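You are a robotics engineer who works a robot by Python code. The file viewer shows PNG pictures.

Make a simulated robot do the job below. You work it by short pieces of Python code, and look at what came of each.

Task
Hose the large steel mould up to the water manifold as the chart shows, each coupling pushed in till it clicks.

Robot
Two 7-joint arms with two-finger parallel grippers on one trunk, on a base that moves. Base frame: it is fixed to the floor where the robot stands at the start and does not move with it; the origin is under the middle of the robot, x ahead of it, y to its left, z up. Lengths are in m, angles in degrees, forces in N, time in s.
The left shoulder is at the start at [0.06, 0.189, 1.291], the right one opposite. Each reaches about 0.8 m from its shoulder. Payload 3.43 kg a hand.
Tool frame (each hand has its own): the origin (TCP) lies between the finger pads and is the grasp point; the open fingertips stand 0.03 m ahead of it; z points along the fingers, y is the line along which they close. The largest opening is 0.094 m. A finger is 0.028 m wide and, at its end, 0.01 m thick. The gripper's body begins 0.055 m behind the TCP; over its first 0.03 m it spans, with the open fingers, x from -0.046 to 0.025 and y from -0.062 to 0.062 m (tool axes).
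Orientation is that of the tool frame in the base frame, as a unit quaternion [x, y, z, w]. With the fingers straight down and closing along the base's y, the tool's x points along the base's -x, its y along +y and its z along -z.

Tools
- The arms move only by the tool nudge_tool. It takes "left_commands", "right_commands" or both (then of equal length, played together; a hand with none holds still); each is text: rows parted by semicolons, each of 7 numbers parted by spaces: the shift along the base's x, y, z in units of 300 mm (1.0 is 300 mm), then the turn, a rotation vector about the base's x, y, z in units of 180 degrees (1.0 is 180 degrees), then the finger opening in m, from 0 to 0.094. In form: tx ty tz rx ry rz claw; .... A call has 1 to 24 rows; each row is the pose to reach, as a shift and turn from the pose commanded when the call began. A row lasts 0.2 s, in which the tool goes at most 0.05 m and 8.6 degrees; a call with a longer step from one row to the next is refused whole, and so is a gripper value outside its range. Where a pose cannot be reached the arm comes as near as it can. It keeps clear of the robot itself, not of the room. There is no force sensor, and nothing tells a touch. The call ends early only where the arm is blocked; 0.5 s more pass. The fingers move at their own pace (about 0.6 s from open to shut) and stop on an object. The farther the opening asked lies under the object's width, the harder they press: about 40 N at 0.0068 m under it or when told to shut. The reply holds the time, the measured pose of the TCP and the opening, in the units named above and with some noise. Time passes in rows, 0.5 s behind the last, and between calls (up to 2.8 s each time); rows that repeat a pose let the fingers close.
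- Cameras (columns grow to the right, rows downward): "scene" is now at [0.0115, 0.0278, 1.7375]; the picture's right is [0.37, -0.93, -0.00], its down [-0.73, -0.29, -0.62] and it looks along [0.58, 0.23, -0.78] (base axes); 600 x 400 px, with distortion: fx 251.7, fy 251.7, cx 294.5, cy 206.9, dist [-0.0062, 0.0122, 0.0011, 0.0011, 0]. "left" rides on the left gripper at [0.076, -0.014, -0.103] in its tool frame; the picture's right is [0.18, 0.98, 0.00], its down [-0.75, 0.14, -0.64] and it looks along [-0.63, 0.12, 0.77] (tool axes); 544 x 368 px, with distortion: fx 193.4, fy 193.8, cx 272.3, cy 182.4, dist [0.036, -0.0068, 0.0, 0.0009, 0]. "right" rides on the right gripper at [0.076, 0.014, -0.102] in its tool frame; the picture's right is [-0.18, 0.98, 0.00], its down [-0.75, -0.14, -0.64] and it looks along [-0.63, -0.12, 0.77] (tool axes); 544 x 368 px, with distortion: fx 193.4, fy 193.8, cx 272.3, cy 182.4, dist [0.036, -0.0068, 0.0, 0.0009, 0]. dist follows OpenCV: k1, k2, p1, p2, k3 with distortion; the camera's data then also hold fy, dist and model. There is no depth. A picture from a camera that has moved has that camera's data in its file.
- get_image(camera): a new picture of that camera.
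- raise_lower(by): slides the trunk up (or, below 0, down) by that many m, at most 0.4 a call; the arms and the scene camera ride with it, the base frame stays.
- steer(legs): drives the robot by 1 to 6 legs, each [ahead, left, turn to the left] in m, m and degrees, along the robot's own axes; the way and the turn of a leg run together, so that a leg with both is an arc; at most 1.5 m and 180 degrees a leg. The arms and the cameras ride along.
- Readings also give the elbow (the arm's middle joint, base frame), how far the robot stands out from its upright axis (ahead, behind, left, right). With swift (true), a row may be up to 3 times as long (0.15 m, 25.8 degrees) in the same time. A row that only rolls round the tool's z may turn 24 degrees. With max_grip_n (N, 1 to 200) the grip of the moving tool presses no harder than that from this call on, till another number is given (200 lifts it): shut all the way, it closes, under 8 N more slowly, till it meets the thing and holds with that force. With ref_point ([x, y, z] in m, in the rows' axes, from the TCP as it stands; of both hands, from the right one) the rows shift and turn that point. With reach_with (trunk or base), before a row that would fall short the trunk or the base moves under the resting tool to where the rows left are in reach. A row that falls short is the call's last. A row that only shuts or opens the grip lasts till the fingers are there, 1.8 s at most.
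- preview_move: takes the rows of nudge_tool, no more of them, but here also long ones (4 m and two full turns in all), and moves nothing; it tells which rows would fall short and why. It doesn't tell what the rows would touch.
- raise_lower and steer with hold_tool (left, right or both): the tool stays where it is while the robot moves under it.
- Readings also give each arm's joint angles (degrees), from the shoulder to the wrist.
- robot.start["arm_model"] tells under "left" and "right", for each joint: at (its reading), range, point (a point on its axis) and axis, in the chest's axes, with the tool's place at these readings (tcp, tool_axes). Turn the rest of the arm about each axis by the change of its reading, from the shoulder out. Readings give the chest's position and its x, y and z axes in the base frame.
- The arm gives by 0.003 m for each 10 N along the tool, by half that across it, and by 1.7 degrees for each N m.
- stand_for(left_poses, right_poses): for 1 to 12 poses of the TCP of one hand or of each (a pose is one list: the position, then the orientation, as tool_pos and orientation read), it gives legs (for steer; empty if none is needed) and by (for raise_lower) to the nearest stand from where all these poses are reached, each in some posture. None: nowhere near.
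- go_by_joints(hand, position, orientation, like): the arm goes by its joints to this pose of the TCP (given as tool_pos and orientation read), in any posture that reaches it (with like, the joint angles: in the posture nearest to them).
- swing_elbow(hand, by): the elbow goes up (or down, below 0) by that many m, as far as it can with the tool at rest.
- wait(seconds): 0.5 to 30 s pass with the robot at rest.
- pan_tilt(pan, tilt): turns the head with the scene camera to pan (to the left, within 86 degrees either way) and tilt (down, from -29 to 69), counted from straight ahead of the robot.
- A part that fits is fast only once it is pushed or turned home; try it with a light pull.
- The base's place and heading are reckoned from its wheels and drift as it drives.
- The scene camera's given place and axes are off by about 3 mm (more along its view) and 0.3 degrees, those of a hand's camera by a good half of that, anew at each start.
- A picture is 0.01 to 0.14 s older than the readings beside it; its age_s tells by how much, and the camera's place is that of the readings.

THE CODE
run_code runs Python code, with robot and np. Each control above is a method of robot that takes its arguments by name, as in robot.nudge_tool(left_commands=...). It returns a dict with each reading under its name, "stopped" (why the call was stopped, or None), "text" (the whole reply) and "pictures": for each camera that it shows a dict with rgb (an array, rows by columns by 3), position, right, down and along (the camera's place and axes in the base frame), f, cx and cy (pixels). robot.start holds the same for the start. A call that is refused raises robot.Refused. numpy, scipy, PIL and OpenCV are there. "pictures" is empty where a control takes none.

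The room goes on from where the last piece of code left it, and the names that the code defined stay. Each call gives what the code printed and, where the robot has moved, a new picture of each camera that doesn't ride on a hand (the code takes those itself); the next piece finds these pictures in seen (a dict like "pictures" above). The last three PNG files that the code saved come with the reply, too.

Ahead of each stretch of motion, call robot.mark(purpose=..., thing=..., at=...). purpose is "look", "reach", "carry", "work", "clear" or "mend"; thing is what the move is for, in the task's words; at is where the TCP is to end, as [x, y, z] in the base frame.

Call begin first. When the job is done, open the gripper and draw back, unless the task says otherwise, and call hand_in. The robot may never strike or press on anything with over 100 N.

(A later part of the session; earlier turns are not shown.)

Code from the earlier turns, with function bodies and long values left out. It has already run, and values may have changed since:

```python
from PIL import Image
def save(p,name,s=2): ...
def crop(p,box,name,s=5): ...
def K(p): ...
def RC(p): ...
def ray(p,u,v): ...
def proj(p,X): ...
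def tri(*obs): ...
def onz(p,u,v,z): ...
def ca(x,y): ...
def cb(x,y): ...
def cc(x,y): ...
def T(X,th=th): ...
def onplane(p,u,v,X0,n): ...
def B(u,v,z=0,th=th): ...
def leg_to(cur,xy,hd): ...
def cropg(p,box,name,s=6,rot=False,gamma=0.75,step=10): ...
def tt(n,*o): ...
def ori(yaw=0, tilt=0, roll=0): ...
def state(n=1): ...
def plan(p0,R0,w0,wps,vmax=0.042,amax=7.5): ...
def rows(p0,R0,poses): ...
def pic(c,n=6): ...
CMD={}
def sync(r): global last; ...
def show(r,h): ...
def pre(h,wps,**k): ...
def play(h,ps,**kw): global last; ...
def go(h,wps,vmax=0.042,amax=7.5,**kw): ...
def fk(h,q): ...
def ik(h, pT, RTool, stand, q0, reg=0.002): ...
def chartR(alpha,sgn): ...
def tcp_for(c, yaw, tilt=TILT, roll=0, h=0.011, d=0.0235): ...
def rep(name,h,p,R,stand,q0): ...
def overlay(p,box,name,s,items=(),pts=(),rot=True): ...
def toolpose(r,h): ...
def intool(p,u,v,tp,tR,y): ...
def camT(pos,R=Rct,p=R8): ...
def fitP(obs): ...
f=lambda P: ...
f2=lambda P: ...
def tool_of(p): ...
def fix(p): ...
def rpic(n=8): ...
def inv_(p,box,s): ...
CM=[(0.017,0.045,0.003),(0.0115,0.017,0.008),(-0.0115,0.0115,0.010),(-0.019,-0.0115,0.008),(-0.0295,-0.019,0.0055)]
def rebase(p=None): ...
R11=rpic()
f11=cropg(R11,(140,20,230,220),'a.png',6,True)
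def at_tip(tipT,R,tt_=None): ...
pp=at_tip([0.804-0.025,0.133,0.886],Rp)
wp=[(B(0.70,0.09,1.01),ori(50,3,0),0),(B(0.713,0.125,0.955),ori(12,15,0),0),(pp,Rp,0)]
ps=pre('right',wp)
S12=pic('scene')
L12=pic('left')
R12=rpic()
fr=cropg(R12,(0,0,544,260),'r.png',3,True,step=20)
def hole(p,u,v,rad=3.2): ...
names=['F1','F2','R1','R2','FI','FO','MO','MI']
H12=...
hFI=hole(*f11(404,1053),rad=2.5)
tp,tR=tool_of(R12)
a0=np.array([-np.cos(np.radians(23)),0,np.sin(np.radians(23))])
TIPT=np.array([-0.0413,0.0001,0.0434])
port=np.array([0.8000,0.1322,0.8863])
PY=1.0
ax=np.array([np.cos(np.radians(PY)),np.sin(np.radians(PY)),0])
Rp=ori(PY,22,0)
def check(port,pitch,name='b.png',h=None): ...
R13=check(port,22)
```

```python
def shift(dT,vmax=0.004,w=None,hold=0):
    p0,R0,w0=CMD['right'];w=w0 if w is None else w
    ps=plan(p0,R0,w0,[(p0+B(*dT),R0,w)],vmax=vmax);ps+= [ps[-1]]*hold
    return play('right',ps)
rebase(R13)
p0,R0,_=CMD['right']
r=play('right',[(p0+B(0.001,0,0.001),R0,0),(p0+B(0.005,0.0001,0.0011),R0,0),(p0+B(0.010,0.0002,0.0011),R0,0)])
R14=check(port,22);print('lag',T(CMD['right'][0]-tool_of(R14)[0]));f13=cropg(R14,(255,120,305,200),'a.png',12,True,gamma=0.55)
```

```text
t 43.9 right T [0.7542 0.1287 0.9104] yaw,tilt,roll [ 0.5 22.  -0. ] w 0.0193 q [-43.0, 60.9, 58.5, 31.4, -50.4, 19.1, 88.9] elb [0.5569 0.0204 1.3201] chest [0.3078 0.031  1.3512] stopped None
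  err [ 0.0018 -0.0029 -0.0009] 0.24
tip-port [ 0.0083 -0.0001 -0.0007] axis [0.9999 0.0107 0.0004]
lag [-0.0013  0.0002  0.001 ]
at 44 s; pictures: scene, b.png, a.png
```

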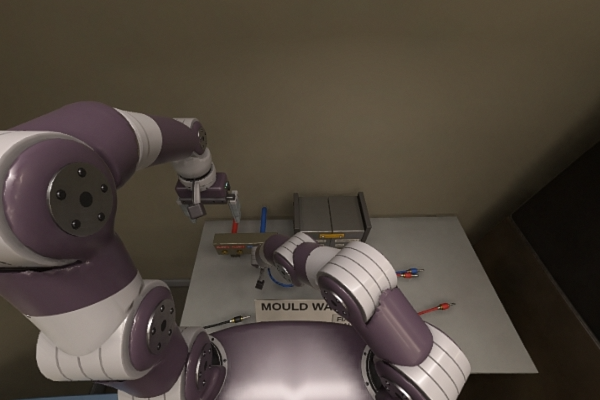

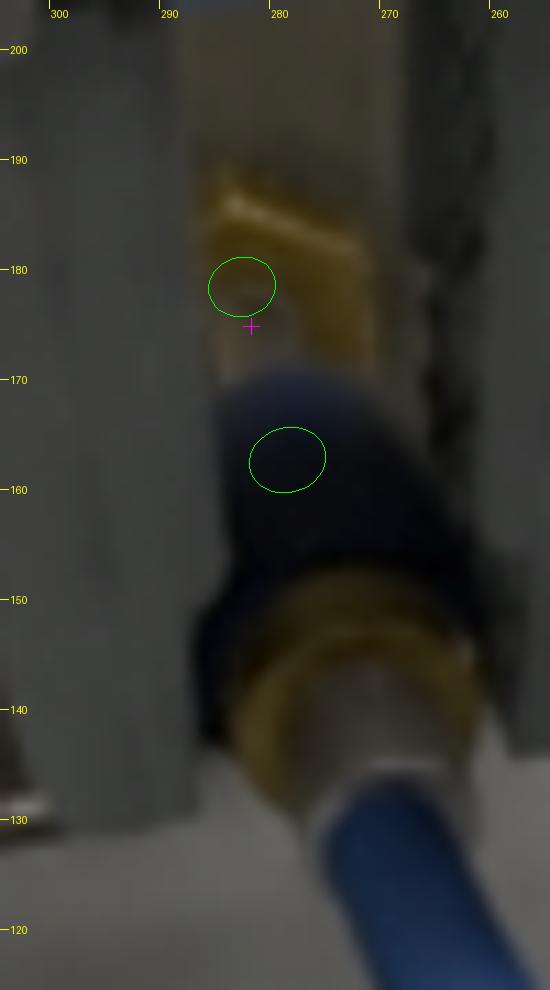

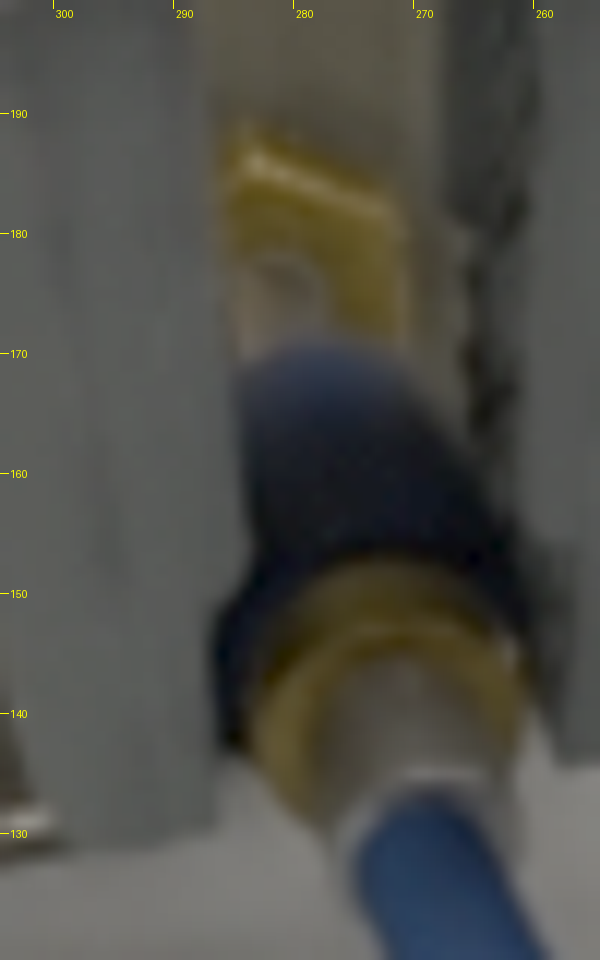

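```python
r=shift(ax*0.021+[0,0,0.0003],vmax=0.005)
R15=check(port,22);print('lag',T(CMD['right'][0]-tool_of(R15)[0]));f13=cropg(R15,(255,120,305,200),'a.png',12,True,gamma=0.55)
def track(p,ns,H):
    out={}
    for n in ns:
        uv=proj(p,B(*H[n]))
        if 5<uv[0]<538 and 5<uv[1]<360:
            h=hole(p,*uv,rad=3.5);out[n]=(h,T(onz(p,*h,H[n][2]))-H[n])
    return out
PORT={n:T(onz(R12,*H12[n],0.8863)) for n in names}
for p in(R13,R14,R15):print({k:v[1].round(4) for k,v in track(p,['F2','FO'],PORT).items()})
```

```text
t 45.6 right T [0.7692 0.1289 0.91  ] yaw,tilt,roll [ 0.9 21.4  0. ] w 0.0189 q [-41.3, 64.7, 51.9, 33.3, -46.3, 19.1, 83.0] elb [0.5709 0.015  1.3172] chest [0.3058 0.031  1.3508] stopped None
  err [-0.0042 -0.0031 -0.0016] 0.6
tip-port [ 0.0225  0.0002 -0.0009] axis [ 0.9999  0.0124 -0.0079]
lag [0.0052 0.0004 0.001 ]
{'F2': array([0.0012, 0.0007, 0.    ]), 'FO': array([-0.0006,  0.0019,  0.    ])}
{'F2': array([-0.0015, -0.002 ,  0.    ]), 'FO': array([-0.0016,  0.0056,  0.    ])}
{'F2': array([-0.0007, -0.001 ,  0.    ]), 'FO': array([-0.002 ,  0.0032,  0.    ])}
at 46 s; pictures: scene, b.png, a.png
```

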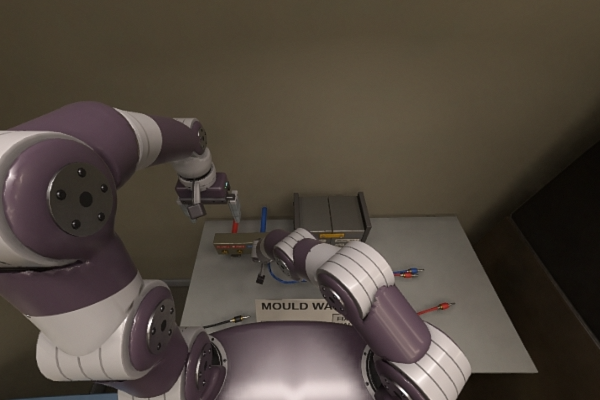

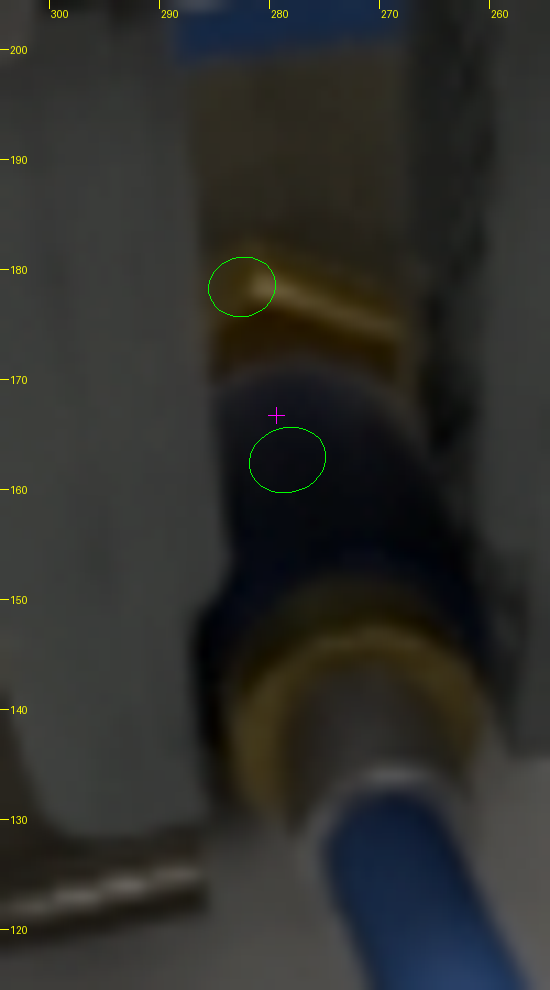

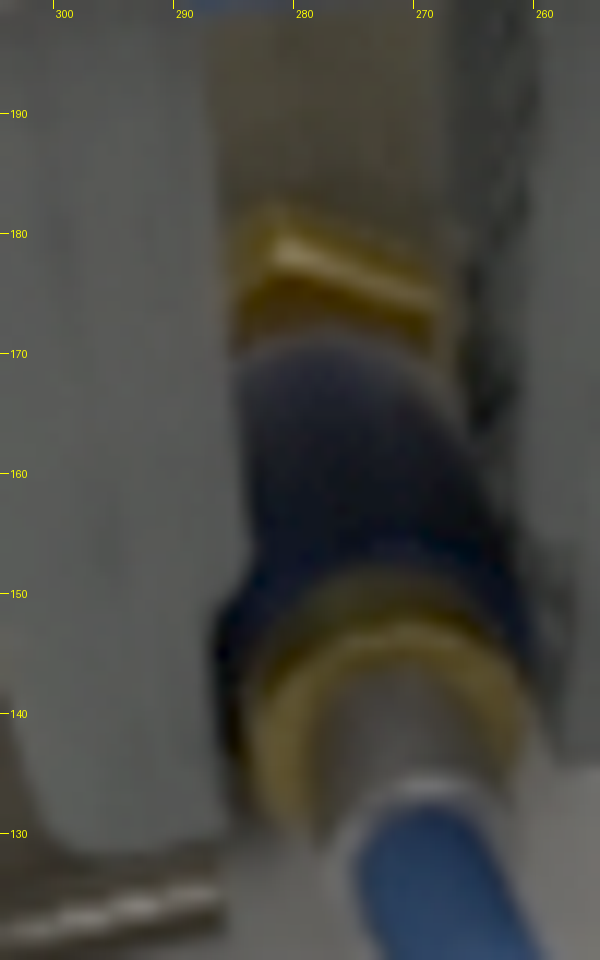

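```python
r=shift(ax*0.0035,vmax=0.002)
R16=check(port,22);print('lag',T(CMD['right'][0]-tool_of(R16)[0]));f13=cropg(R16,(255,120,305,200),'a.png',12,True,gamma=0.55)
print({k:v[1].round(4) for k,v in track(R16,['F2','FO'],PORT).items()})
L16=pic('left');cropg(L16,(190,70,290,140),'l.png',10,True,gamma=0.6)
```

```text
t 46.4 right T [0.7729 0.1304 0.9104] yaw,tilt,roll [ 0.9 21.4  0. ] w 0.0189 q [-40.9, 65.4, 50.6, 33.5, -45.6, 19.0, 81.8] elb [0.571  0.0198 1.318 ] chest [0.3056 0.0312 1.3508] stopped None
  err [-0.004  -0.0017 -0.0012] 0.6
tip-port [ 0.026  -0.0005 -0.0006] axis [ 0.9999  0.014  -0.0092]
lag [0.0052 0.0013 0.0006]
{'F2': array([-0.0003, -0.0013,  0.    ]), 'FO': array([-0.0013,  0.0012,  0.    ])}
at 46 s; pictures: scene, b.png, a.png, l.png
```

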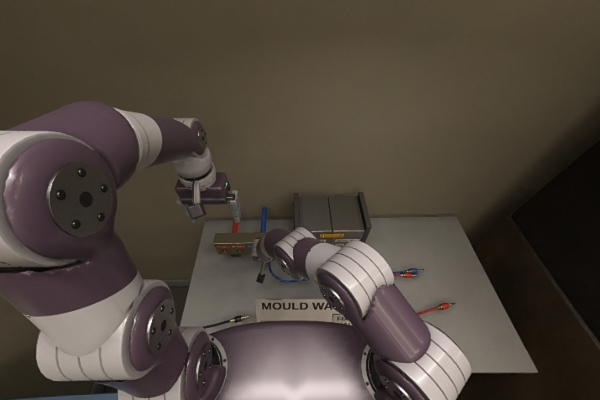

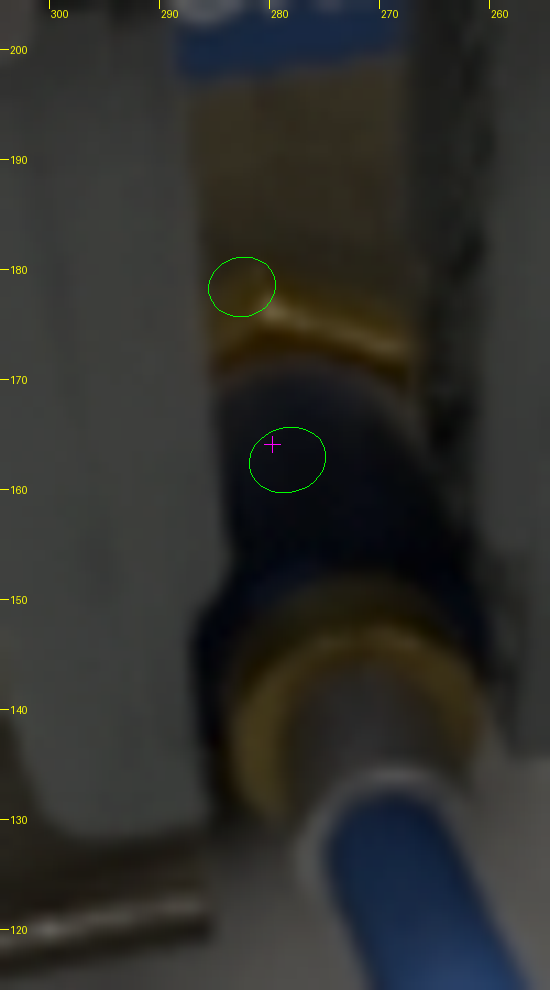

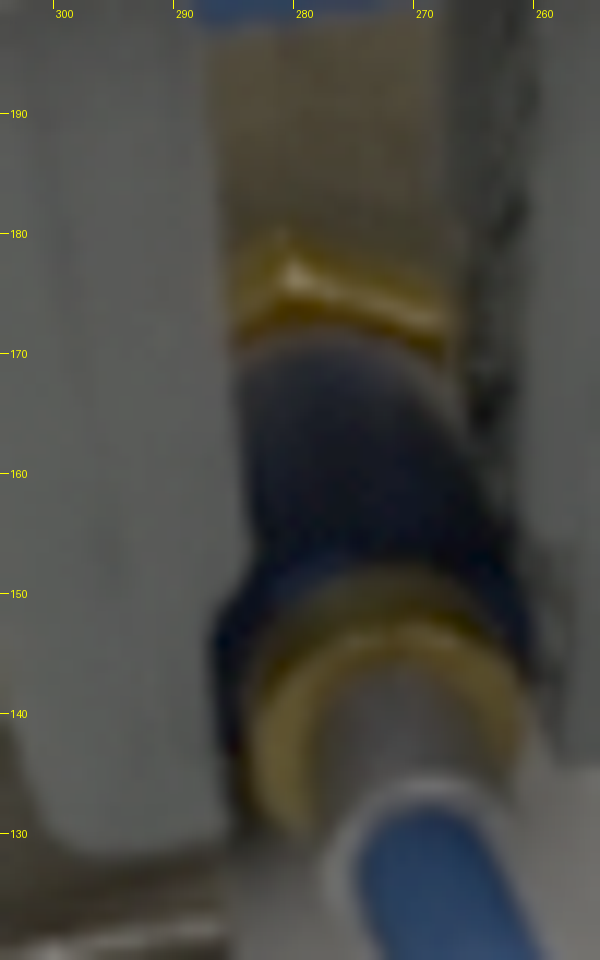

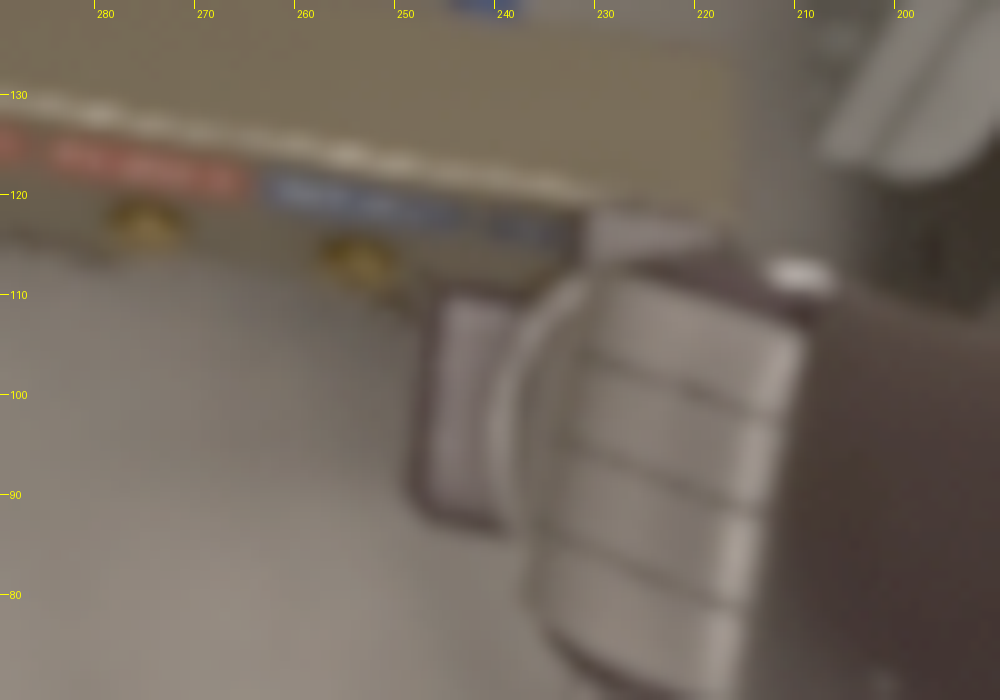

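```python
def meas(port,ns):
    p=rpic();tp,tR=tool_of(p);tip=T(tp+tR.apply(TIPT))
    print('  tip-port',tip-port,'lag',T(CMD['right'][0]-tp),'foot/other',{k:(np.round(v[0],2),v[1].round(4)) for k,v in track(p,ns,PORT).items()});return p
meas(port,['F2','FO']);
r=shift(ax*0.0045,vmax=0.002)
R17=meas(port,['F2','FO']);f13=cropg(R17,(255,110,315,200),'a.png',10,True,gamma=0.55);cropg(R16,(255,110,315,200),'b.png',10,True,gamma=0.55)
Image.fromarray(np.hstack([np.array(Image.open('b.png')),np.array(Image.open('a.png'))])).save('c.png')
import os;os.remove('a.png');os.remove('b.png')
```

```text
tip-port [ 0.026  -0.0005 -0.0006] lag [0.0052 0.0013 0.0006] foot/other {'F2': (array([435.27, 139.02]), array([-0.0003, -0.0013,  0.    ])), 'FO': (array([ 70.23, 195.94]), array([-0.0013,  0.0012,  0.    ]))}
t 47.2 right T [0.7726 0.1297 0.9092] yaw,tilt,roll [ 0.9 21.3 -0.1] w 0.0189 q [-40.7, 66.1, 49.5, 33.9, -44.8, 19.2, 80.8] elb [0.5754 0.0172 1.3171] chest [0.304  0.0313 1.3512] stopped None
  err [-0.0089 -0.0024 -0.0024] 0.74
  tip-port [ 0.0259 -0.0003 -0.001 ] lag [0.0097 0.0011 0.0009] foot/other {'F2': (array([435.81, 138.63]), array([-0.0018, -0.0016,  0.    ])), 'FO': (array([ 69.38, 195.55]), array([-0.0019,  0.0015,  0.    ]))}
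at 47 s; pictures: scene, c.png
```

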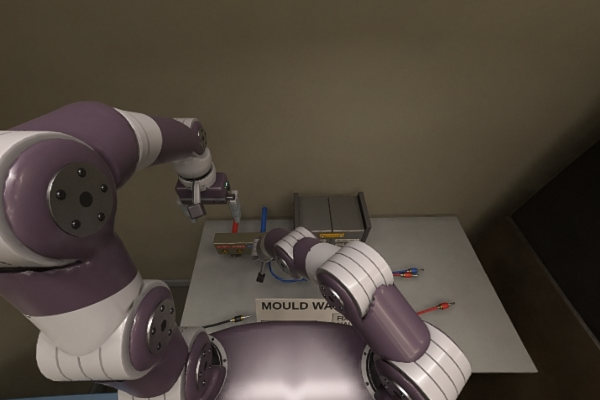

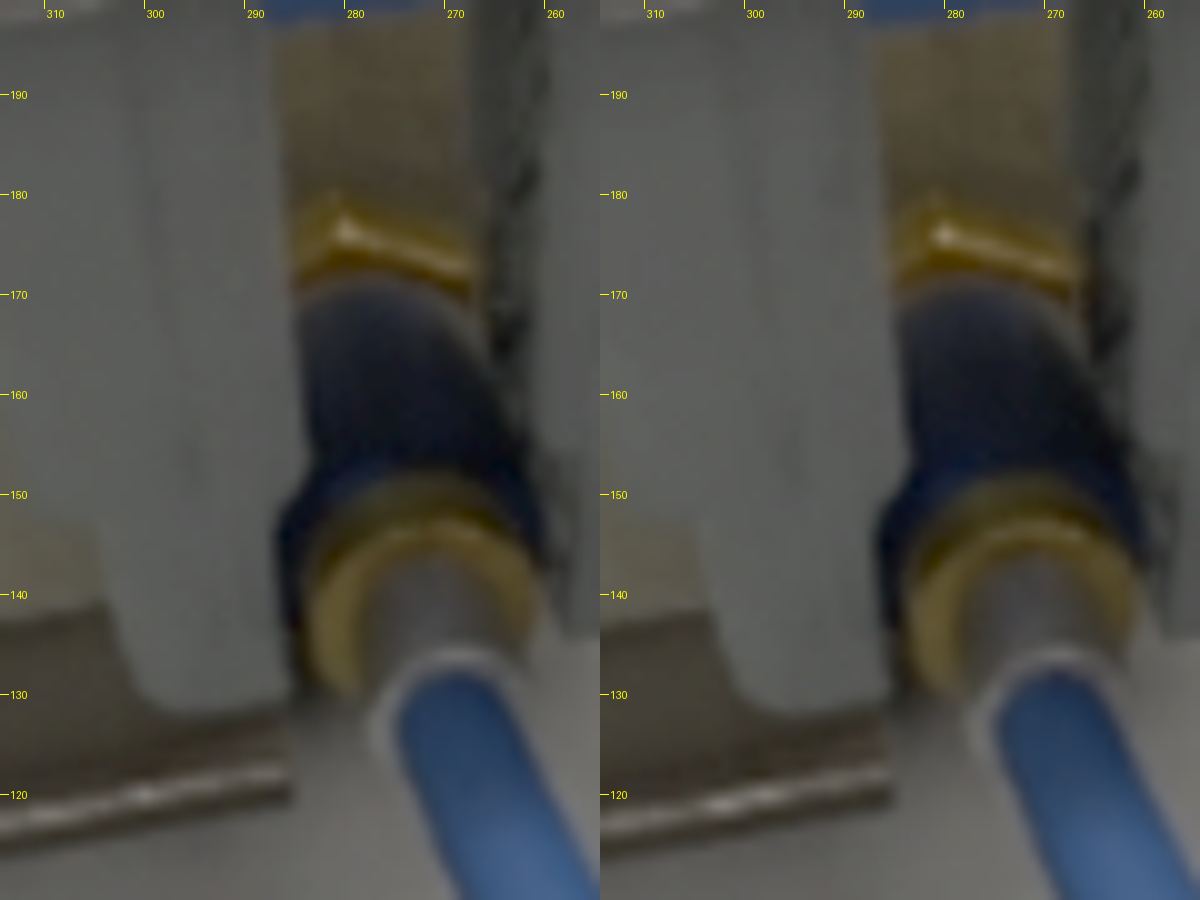

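```python
r=shift(-ax*0.0135+[0,-0.0005,-0.0005],vmax=0.005)
R18=meas(port,['F2','FO']);cropg(R18,(255,110,315,200),'a.png',8,True,gamma=0.55)
```

```text
t 48.0 right T [0.7722 0.1299 0.9087] yaw,tilt,roll [ 0.5 22.1  0.1] w 0.0189 q [-41.4, 64.2, 53.4, 31.8, -47.9, 19.2, 84.8] elb [0.5621 0.0174 1.3163] chest [0.3096 0.0308 1.3507] stopped None
  err [ 0.0043 -0.0015 -0.0024] 0.29
  tip-port [ 0.0267  0.0001 -0.0002] lag [-0.0042 -0.0001  0.0003] foot/other {'F2': (array([435.83, 137.94]), array([ 0.0001, -0.0003,  0.    ])), 'FO': (array([ 69.98, 196.77]), array([-0.0007,  0.001 ,  0.    ]))}
at 48 s; pictures: scene, a.png
```

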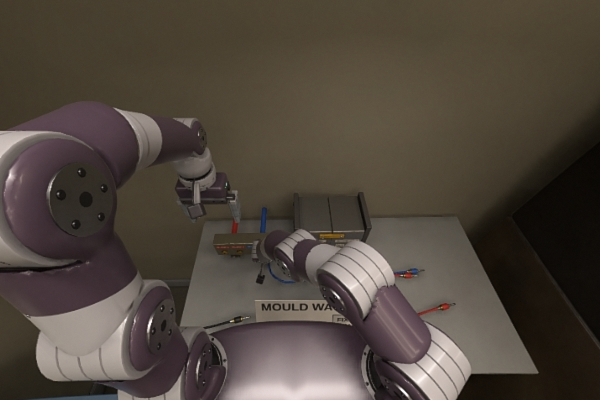

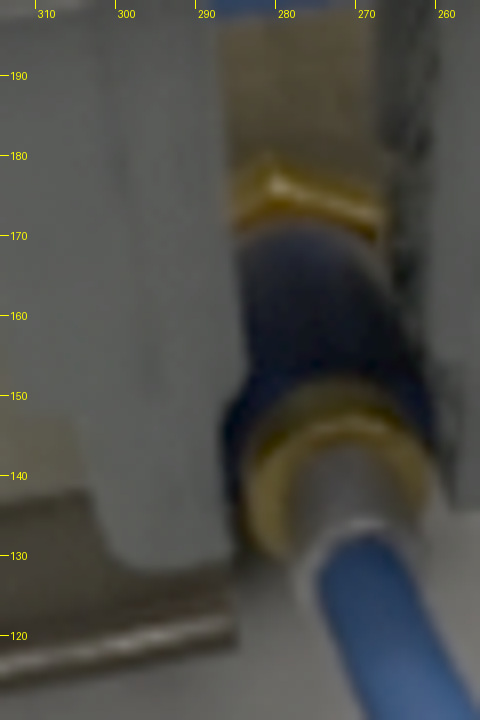

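```python
robot.mark(purpose='clear',thing='blue hose coupling in RETURN 2',at=B(0.70,0.04,1.05).tolist())
p0,R0,_=CMD['right'];p1=p0+B(*(ax*0.004))
ps=[(p1,R0,0.0),(p1,R0,0.04)]+plan(p1,R0,0.04,[(p1+B(-0.012,0,0.05),R0,0.04),(B(0.725,0.09,1.02),ori(5,8,0),0.045),(B(0.70,0.02,1.06),ori(-35,0,0),0.05)])
print(robot.preview_move(right_commands=rows(p0,R0,ps))['text'])
r=play('right',ps)
S19=pic('scene');L19=pic('left');R19=rpic()
fr=cropg(R19,(0,0,544,260),'r.png',3,True,step=20);fs=cropg(S19,(200,190,500,340),'s.png',5,step=20);fl=cropg(L19,(190,30,300,140),'l.png',9,True,gamma=0.6)
```

```text
every row is in reach
t 51.2 right T [0.702  0.0181 1.0589] yaw,tilt,roll [-35.1  -0.3  -0. ] w 0.0502 q [-27.8, 28.8, 45.9, 81.8, 0.7, 23.7, 62.1] elb [ 0.5802 -0.0485  1.4989] chest [0.3094 0.0311 1.3512] stopped None
  err [ 0.002  -0.0019 -0.0011] 0.36
at 51 s; pictures: scene, r.png, s.png, l.png
```

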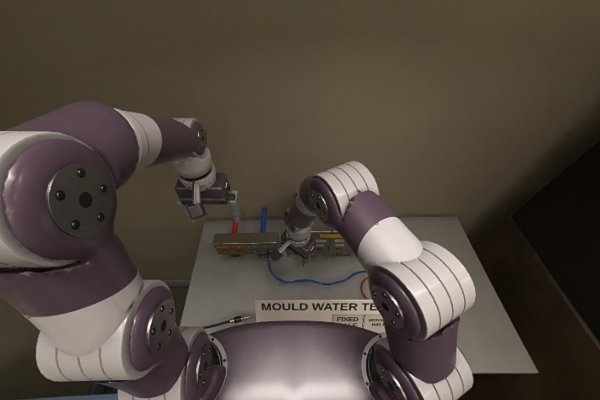

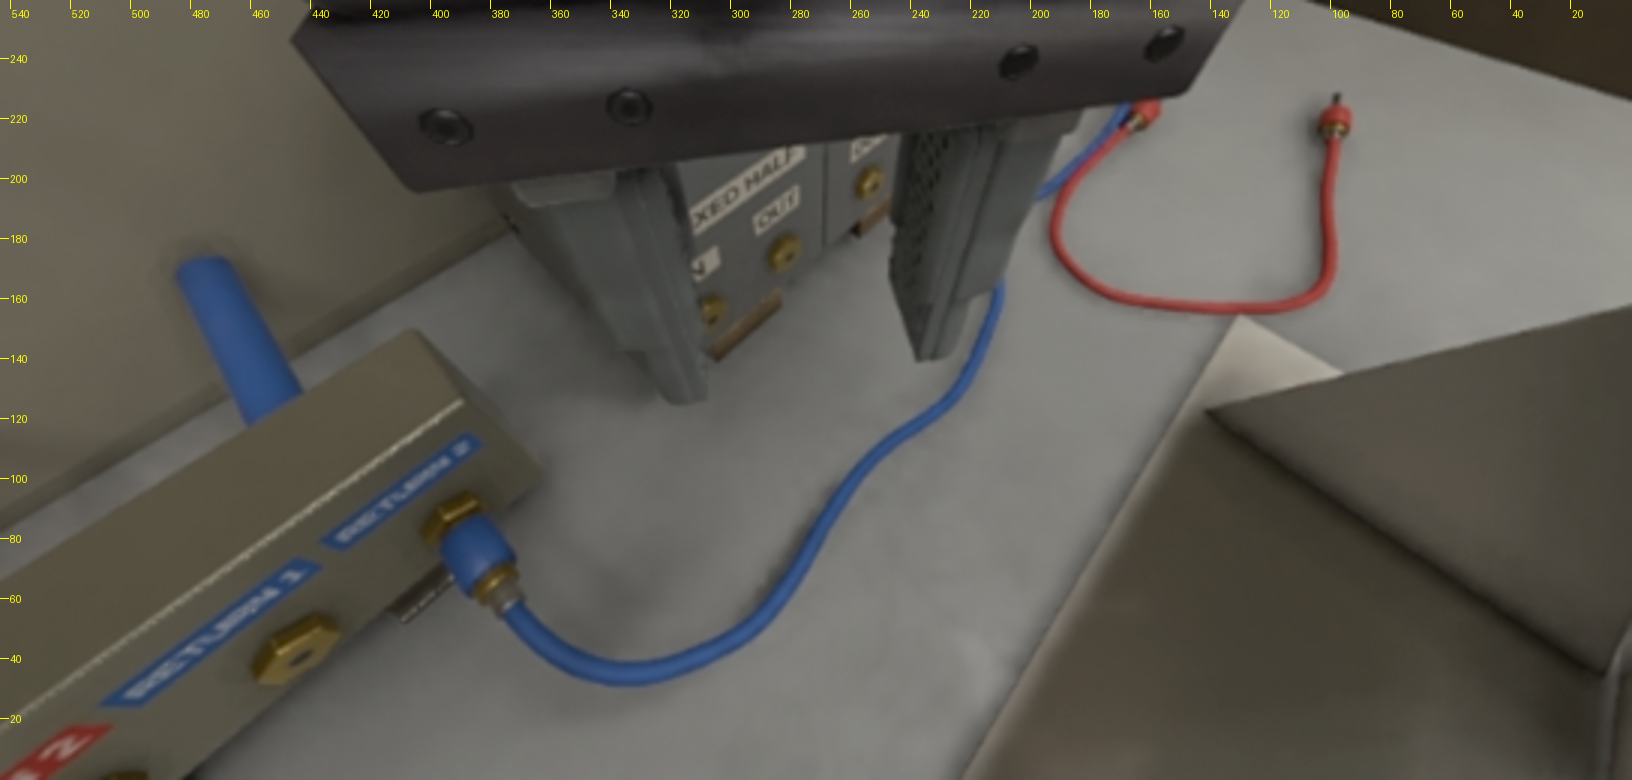

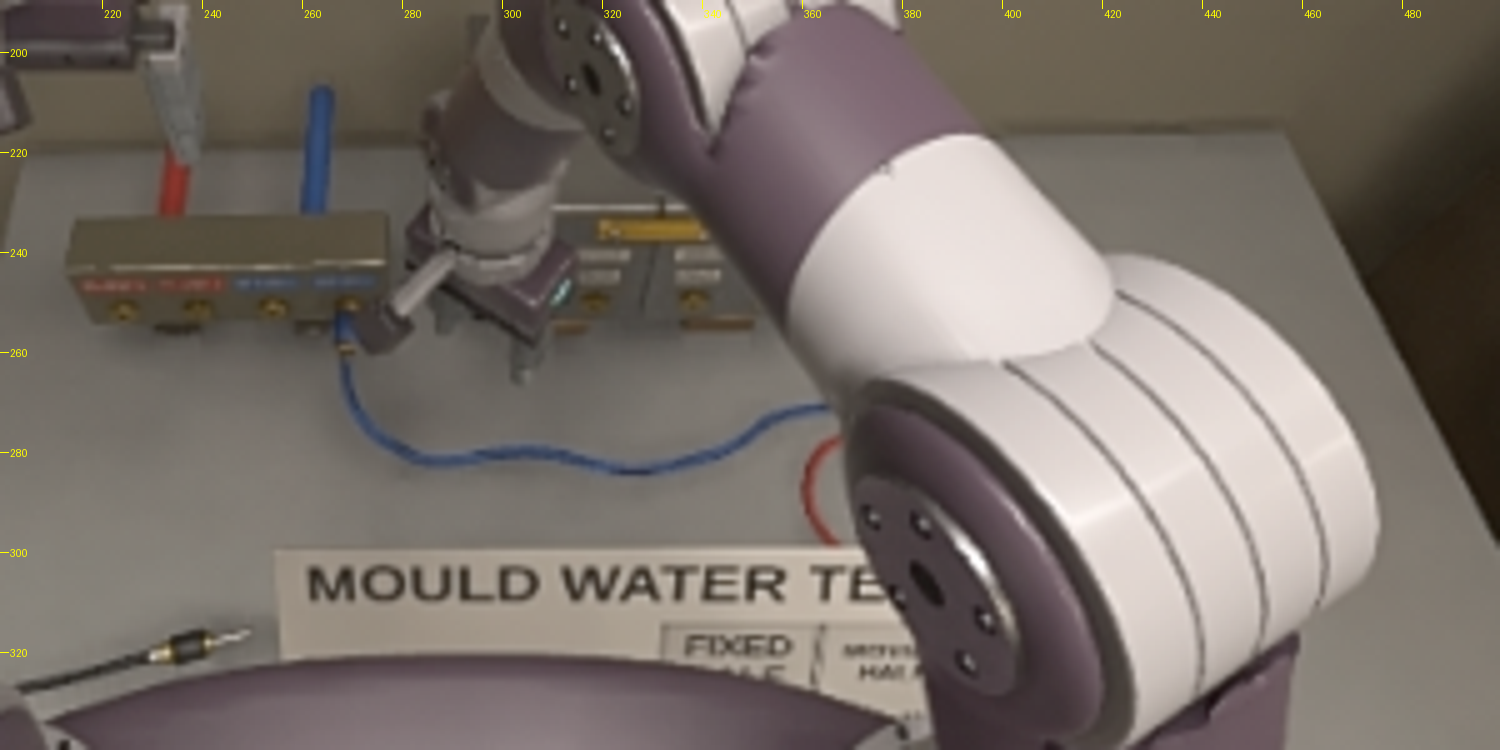

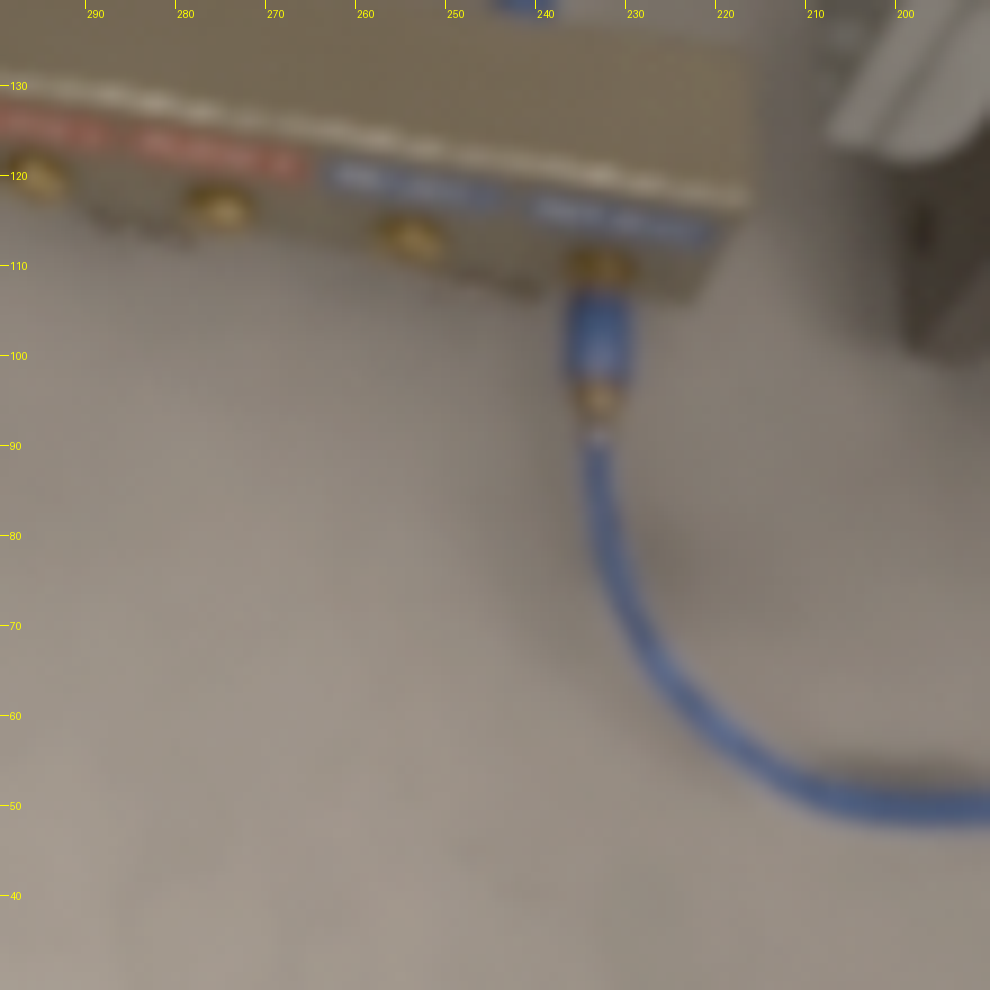

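```python
overlay(R19,(355,45,415,105),'a.png',14,[(B(*(port-ax*(0.045-0.0265))),B(*ax),CM[1:])],[B(*port)])
print('blue c2',T(onz(S12,418,270.5,0.831)),'red r2',T(onz(*fr(1145,112),0.831)),'red r1',T(onz(*fr(1336,120),0.831)))
cropg(S12,(390,255,440,290),'b.png',16,gamma=0.6)
robot.mark(purpose='reach',thing='blue hose, other coupling',at=B(0.72,-0.45,0.856).tolist())
r=robot.steer(legs=[[0,-0.24,0]]);sync(r);show(r,'right')
rpic(4);rebase()
wp=[(B(0.715,-0.33,1.03),ori(-65,10,0),0.05),(B(0.72,-0.42,0.97),ori(-85,22,0),0.05)]
ps=pre('right',wp)
R20=rpic();L20=pic('left');S20=pic('scene');fr=cropg(R20,(0,0,544,260),'r.png',3,True,step=20)
```

```text
blue c2 [ 0.7475 -0.4729  0.831 ] red r2 [ 0.7225 -0.4298  0.831 ] red r1 [ 0.6008 -0.532   0.831 ]
t 53.5 right T [ 0.7019 -0.2232  1.0589] yaw,tilt,roll [-35.   -0.5   0.1] w 0.0502 q [-27.7, 28.8, 45.9, 81.8, 0.6, 23.7, 62.0] elb [ 0.5769 -0.2871  1.5006] chest [ 0.3093 -0.2115  1.3518] stopped None
9 every row is in reach
at 53 s; pictures: scene, a.png, b.png, r.png
```

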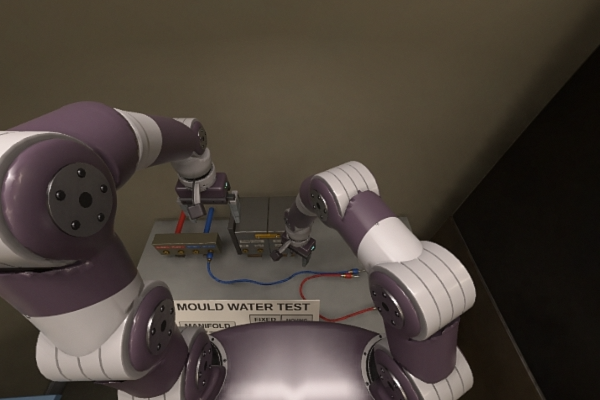

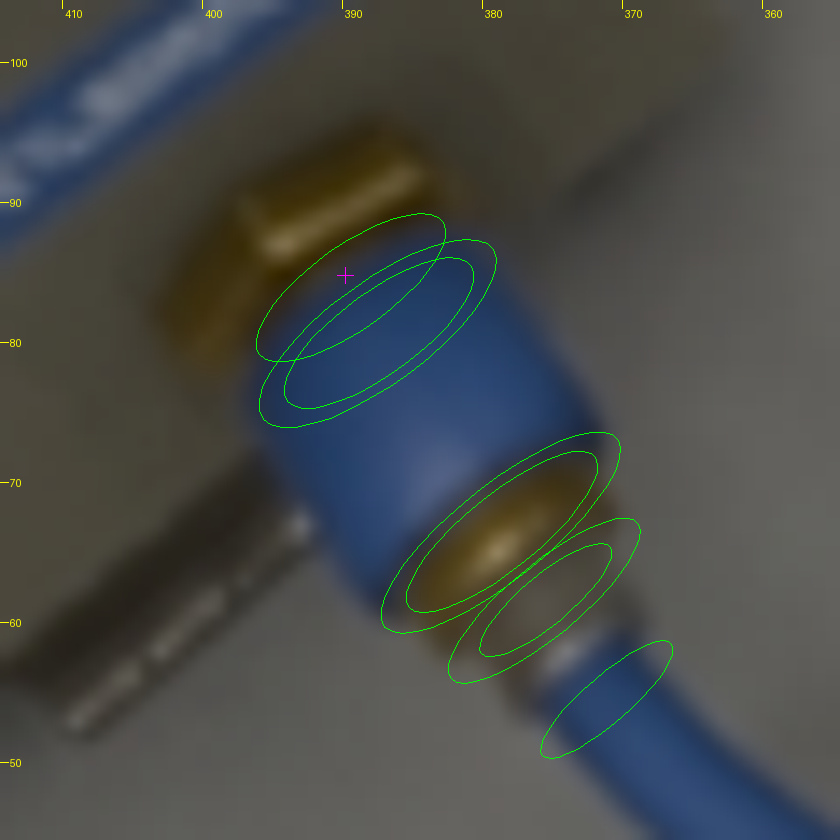

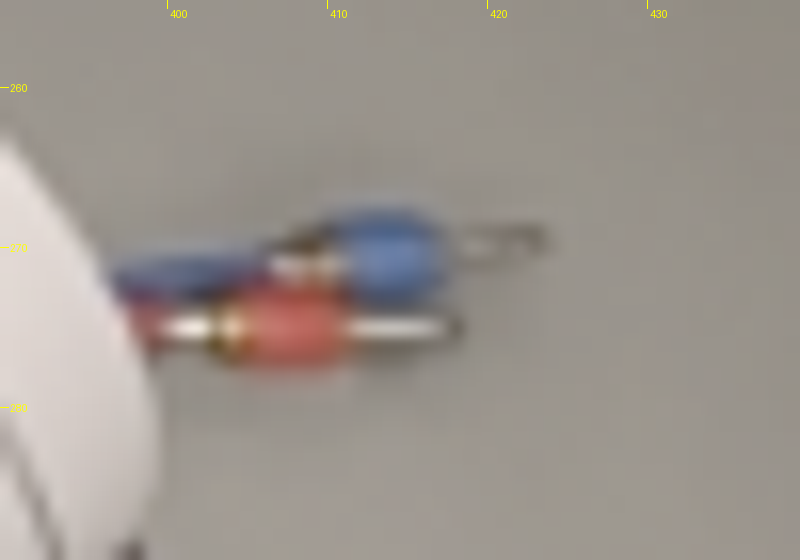

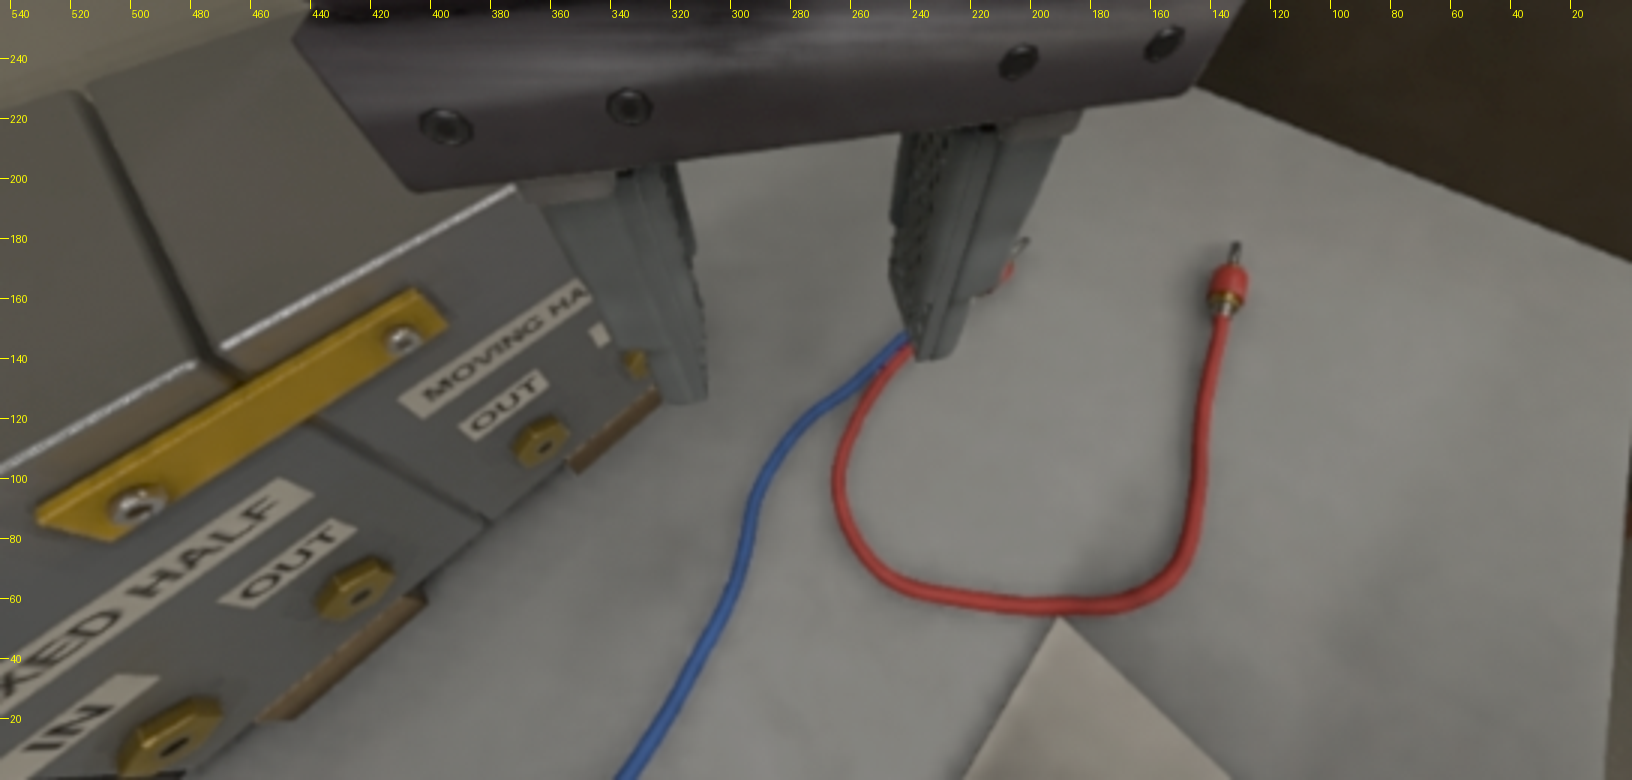

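```python
wp=[(B(0.72,-0.33,1.02),ori(-65,10,0),0.05),(B(0.735,-0.44,0.935),ori(-85,22,0),0.05)]
r=go('right',wp)
R21=rpic();L21=pic('left');S21=pic('scene');fr=cropg(R21,(150,0,390,220),'r.png',5,True,step=20)
```

```text
t 55.7 right T [ 0.7355 -0.4411  0.9335] yaw,tilt,roll [-85.   21.8  -0. ] w 0.0502 q [-5.2, 44.3, 68.3, 49.0, -51.4, 28.3, 138.2] elb [ 0.6077 -0.3742  1.3734] chest [ 0.309  -0.2098  1.351 ] stopped None
  err [ 0.0005 -0.0011 -0.0015] 0.21
at 56 s; pictures: scene, r.png
```

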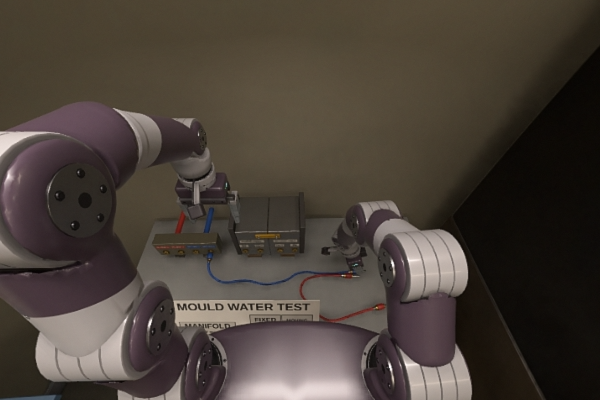

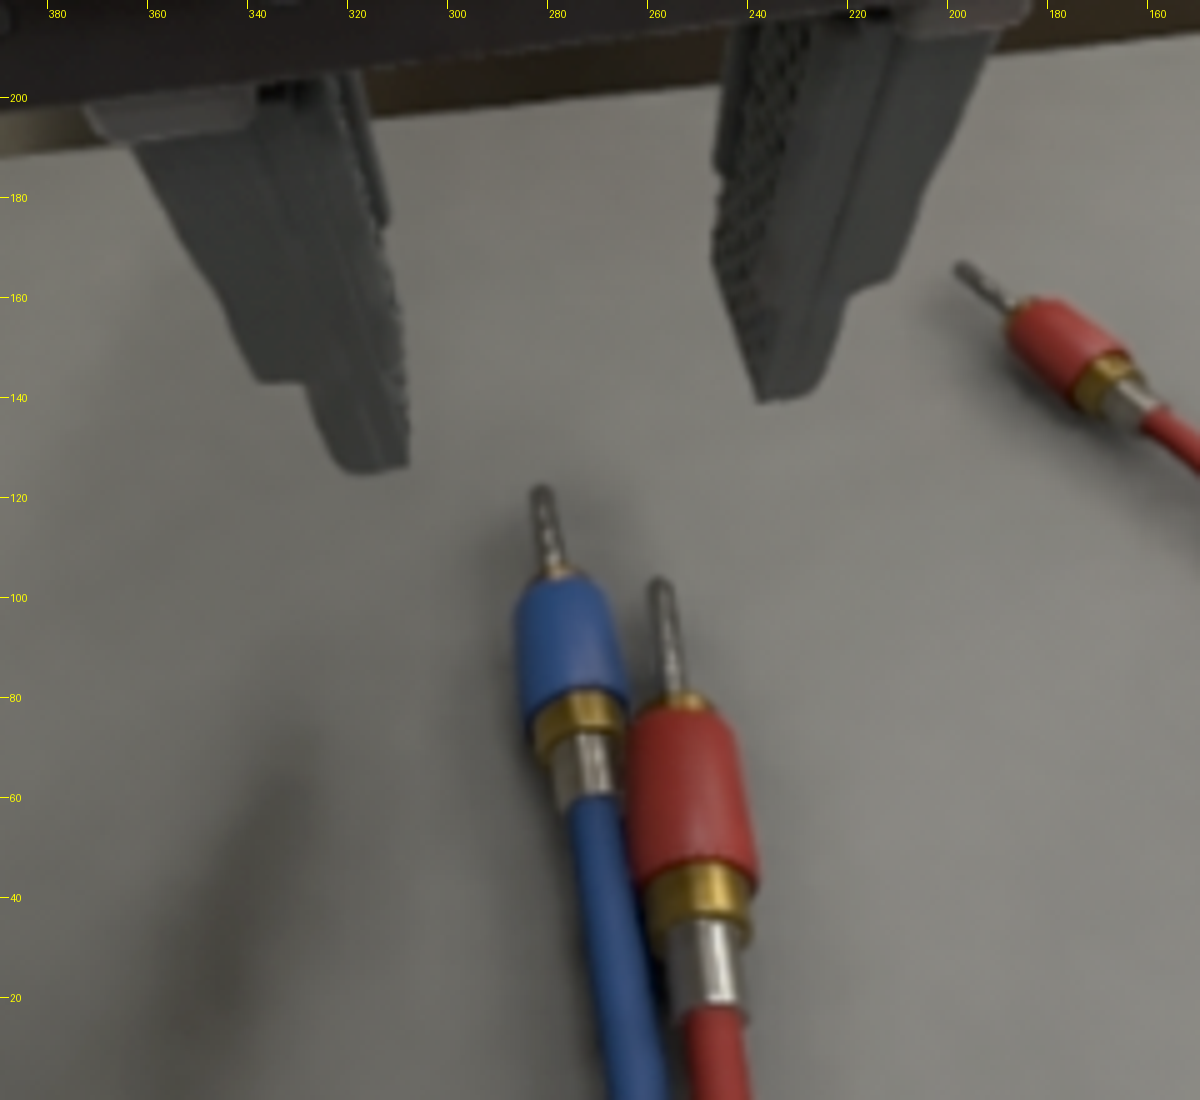

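```python
ZC=0.8308
for n,q in dict(btip=(541,492),bmid=(572,662),brear=(594,812),rtip=(659,584),rmid=(692,805),rrear=(714,1022),r1tip=(960,266),r1mid=(1065,350),r1rear=(1148,415)).items():print(n,T(onz(*fr(*q),ZC)))
def fitc(p,tip,rear,z=ZC):
    a=onz(*tip,z);b=onz(*rear,z);ax_=(a-b)/np.linalg.norm(a-b);print('len',np.linalg.norm(a-b));return (a-ax_*0.044+b+ax_*0.029)/2,ax_
cB,aB=fitc(R21,fr(541,492),fr(594,812));cR,aR=fitc(R21,fr(659,584),fr(714,1022))
overlay(R21,(230,5,300,130),'a.png',8,[(cB,aB,CM),(cR,aR,CM)])
yw=np.degrees(np.arctan2(*T(aB)[1::-1]));print(T(cB),yw,T(cR),np.degrees(np.arctan2(*T(aR)[1::-1])))
d=cR+aR*0.045-cB;print('red tip along',d@aB,'lateral',np.cross(aB,d)[2])
```

```text
btip [ 0.7457 -0.4973  0.8308]
bmid [ 0.7417 -0.4528  0.8308]
brear [ 0.74   -0.4249  0.8308]
rtip [ 0.7221 -0.4681  0.8308]
rmid [ 0.7234 -0.424   0.8308]
rrear [ 0.7256 -0.395   0.8308]
r1tip [ 0.6127 -0.5702  0.8308]
r1mid [ 0.6029 -0.5271  0.8308]
r1rear [ 0.5966 -0.5007  0.8308]
len 0.07270891707505321
len 0.07323490347094376
[ 0.7423 -0.4536  0.8308] -85.45246664084597 [ 0.7242 -0.4241  0.8308] -92.74465664854394
red tip along 0.013738903336247065 lateral -0.021345825041253035
at 56 s; pictures: a.png
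```

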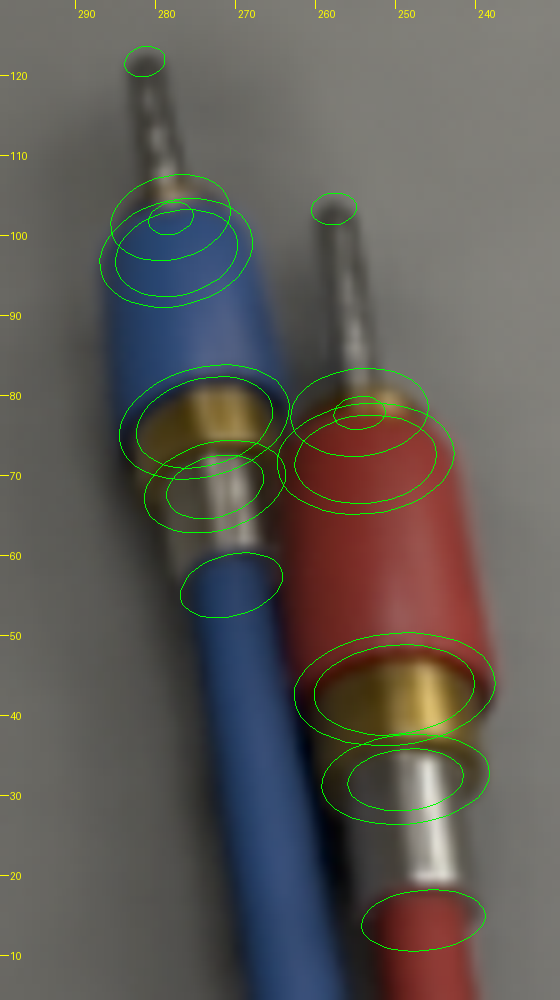

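```python
CM=[(0.016,0.0442,0.003),(0.0115,0.016,0.008),(-0.013,0.0115,0.010),(-0.0195,-0.013,0.008),(-0.0285,-0.0195,0.0055)]
rebase(R21)
pg,Rg=tcp_for(T(cB),yw,tilt=25,h=0.011,d=0.0245);aT=T(aB)
wp=[(B(*(pg+aT*0.038+[0,0,0.028])),Rg,0.028),(B(*(pg+aT*0.038+[0,0,0.0005])),Rg,0.027)]
p0,R0,w0=CMD['right'];ps=plan(p0,R0,w0,wp,vmax=0.022)+plan(wp[-1][0],Rg,0.027,[(B(*pg),Rg,0.027)],vmax=0.009)
print(robot.preview_move(right_commands=rows(p0,R0,ps))['text'])
r=play('right',ps)
R22=rpic();print(T(tool_of(R22)[0]),pg)
fr=overlay(R22,(200,70,320,205),'r.png',7,[(cB,aB,CM)])
```

```text
every row is in reach
t 58.5 right T [ 0.7412 -0.4434  0.8546] yaw,tilt,roll [-85.3  25.2   0.3] w 0.027 q [-6.5, 67.1, 61.9, 32.1, -54.7, 31.4, 142.5] elb [ 0.6114 -0.3693  1.2866] chest [ 0.309  -0.2096  1.351 ] stopped None
  err [-0.0002 -0.0008 -0.0007] 0.39
[ 0.7404 -0.4405  0.8557] [ 0.7414 -0.4427  0.8553]
at 59 s; pictures: scene, r.png
```

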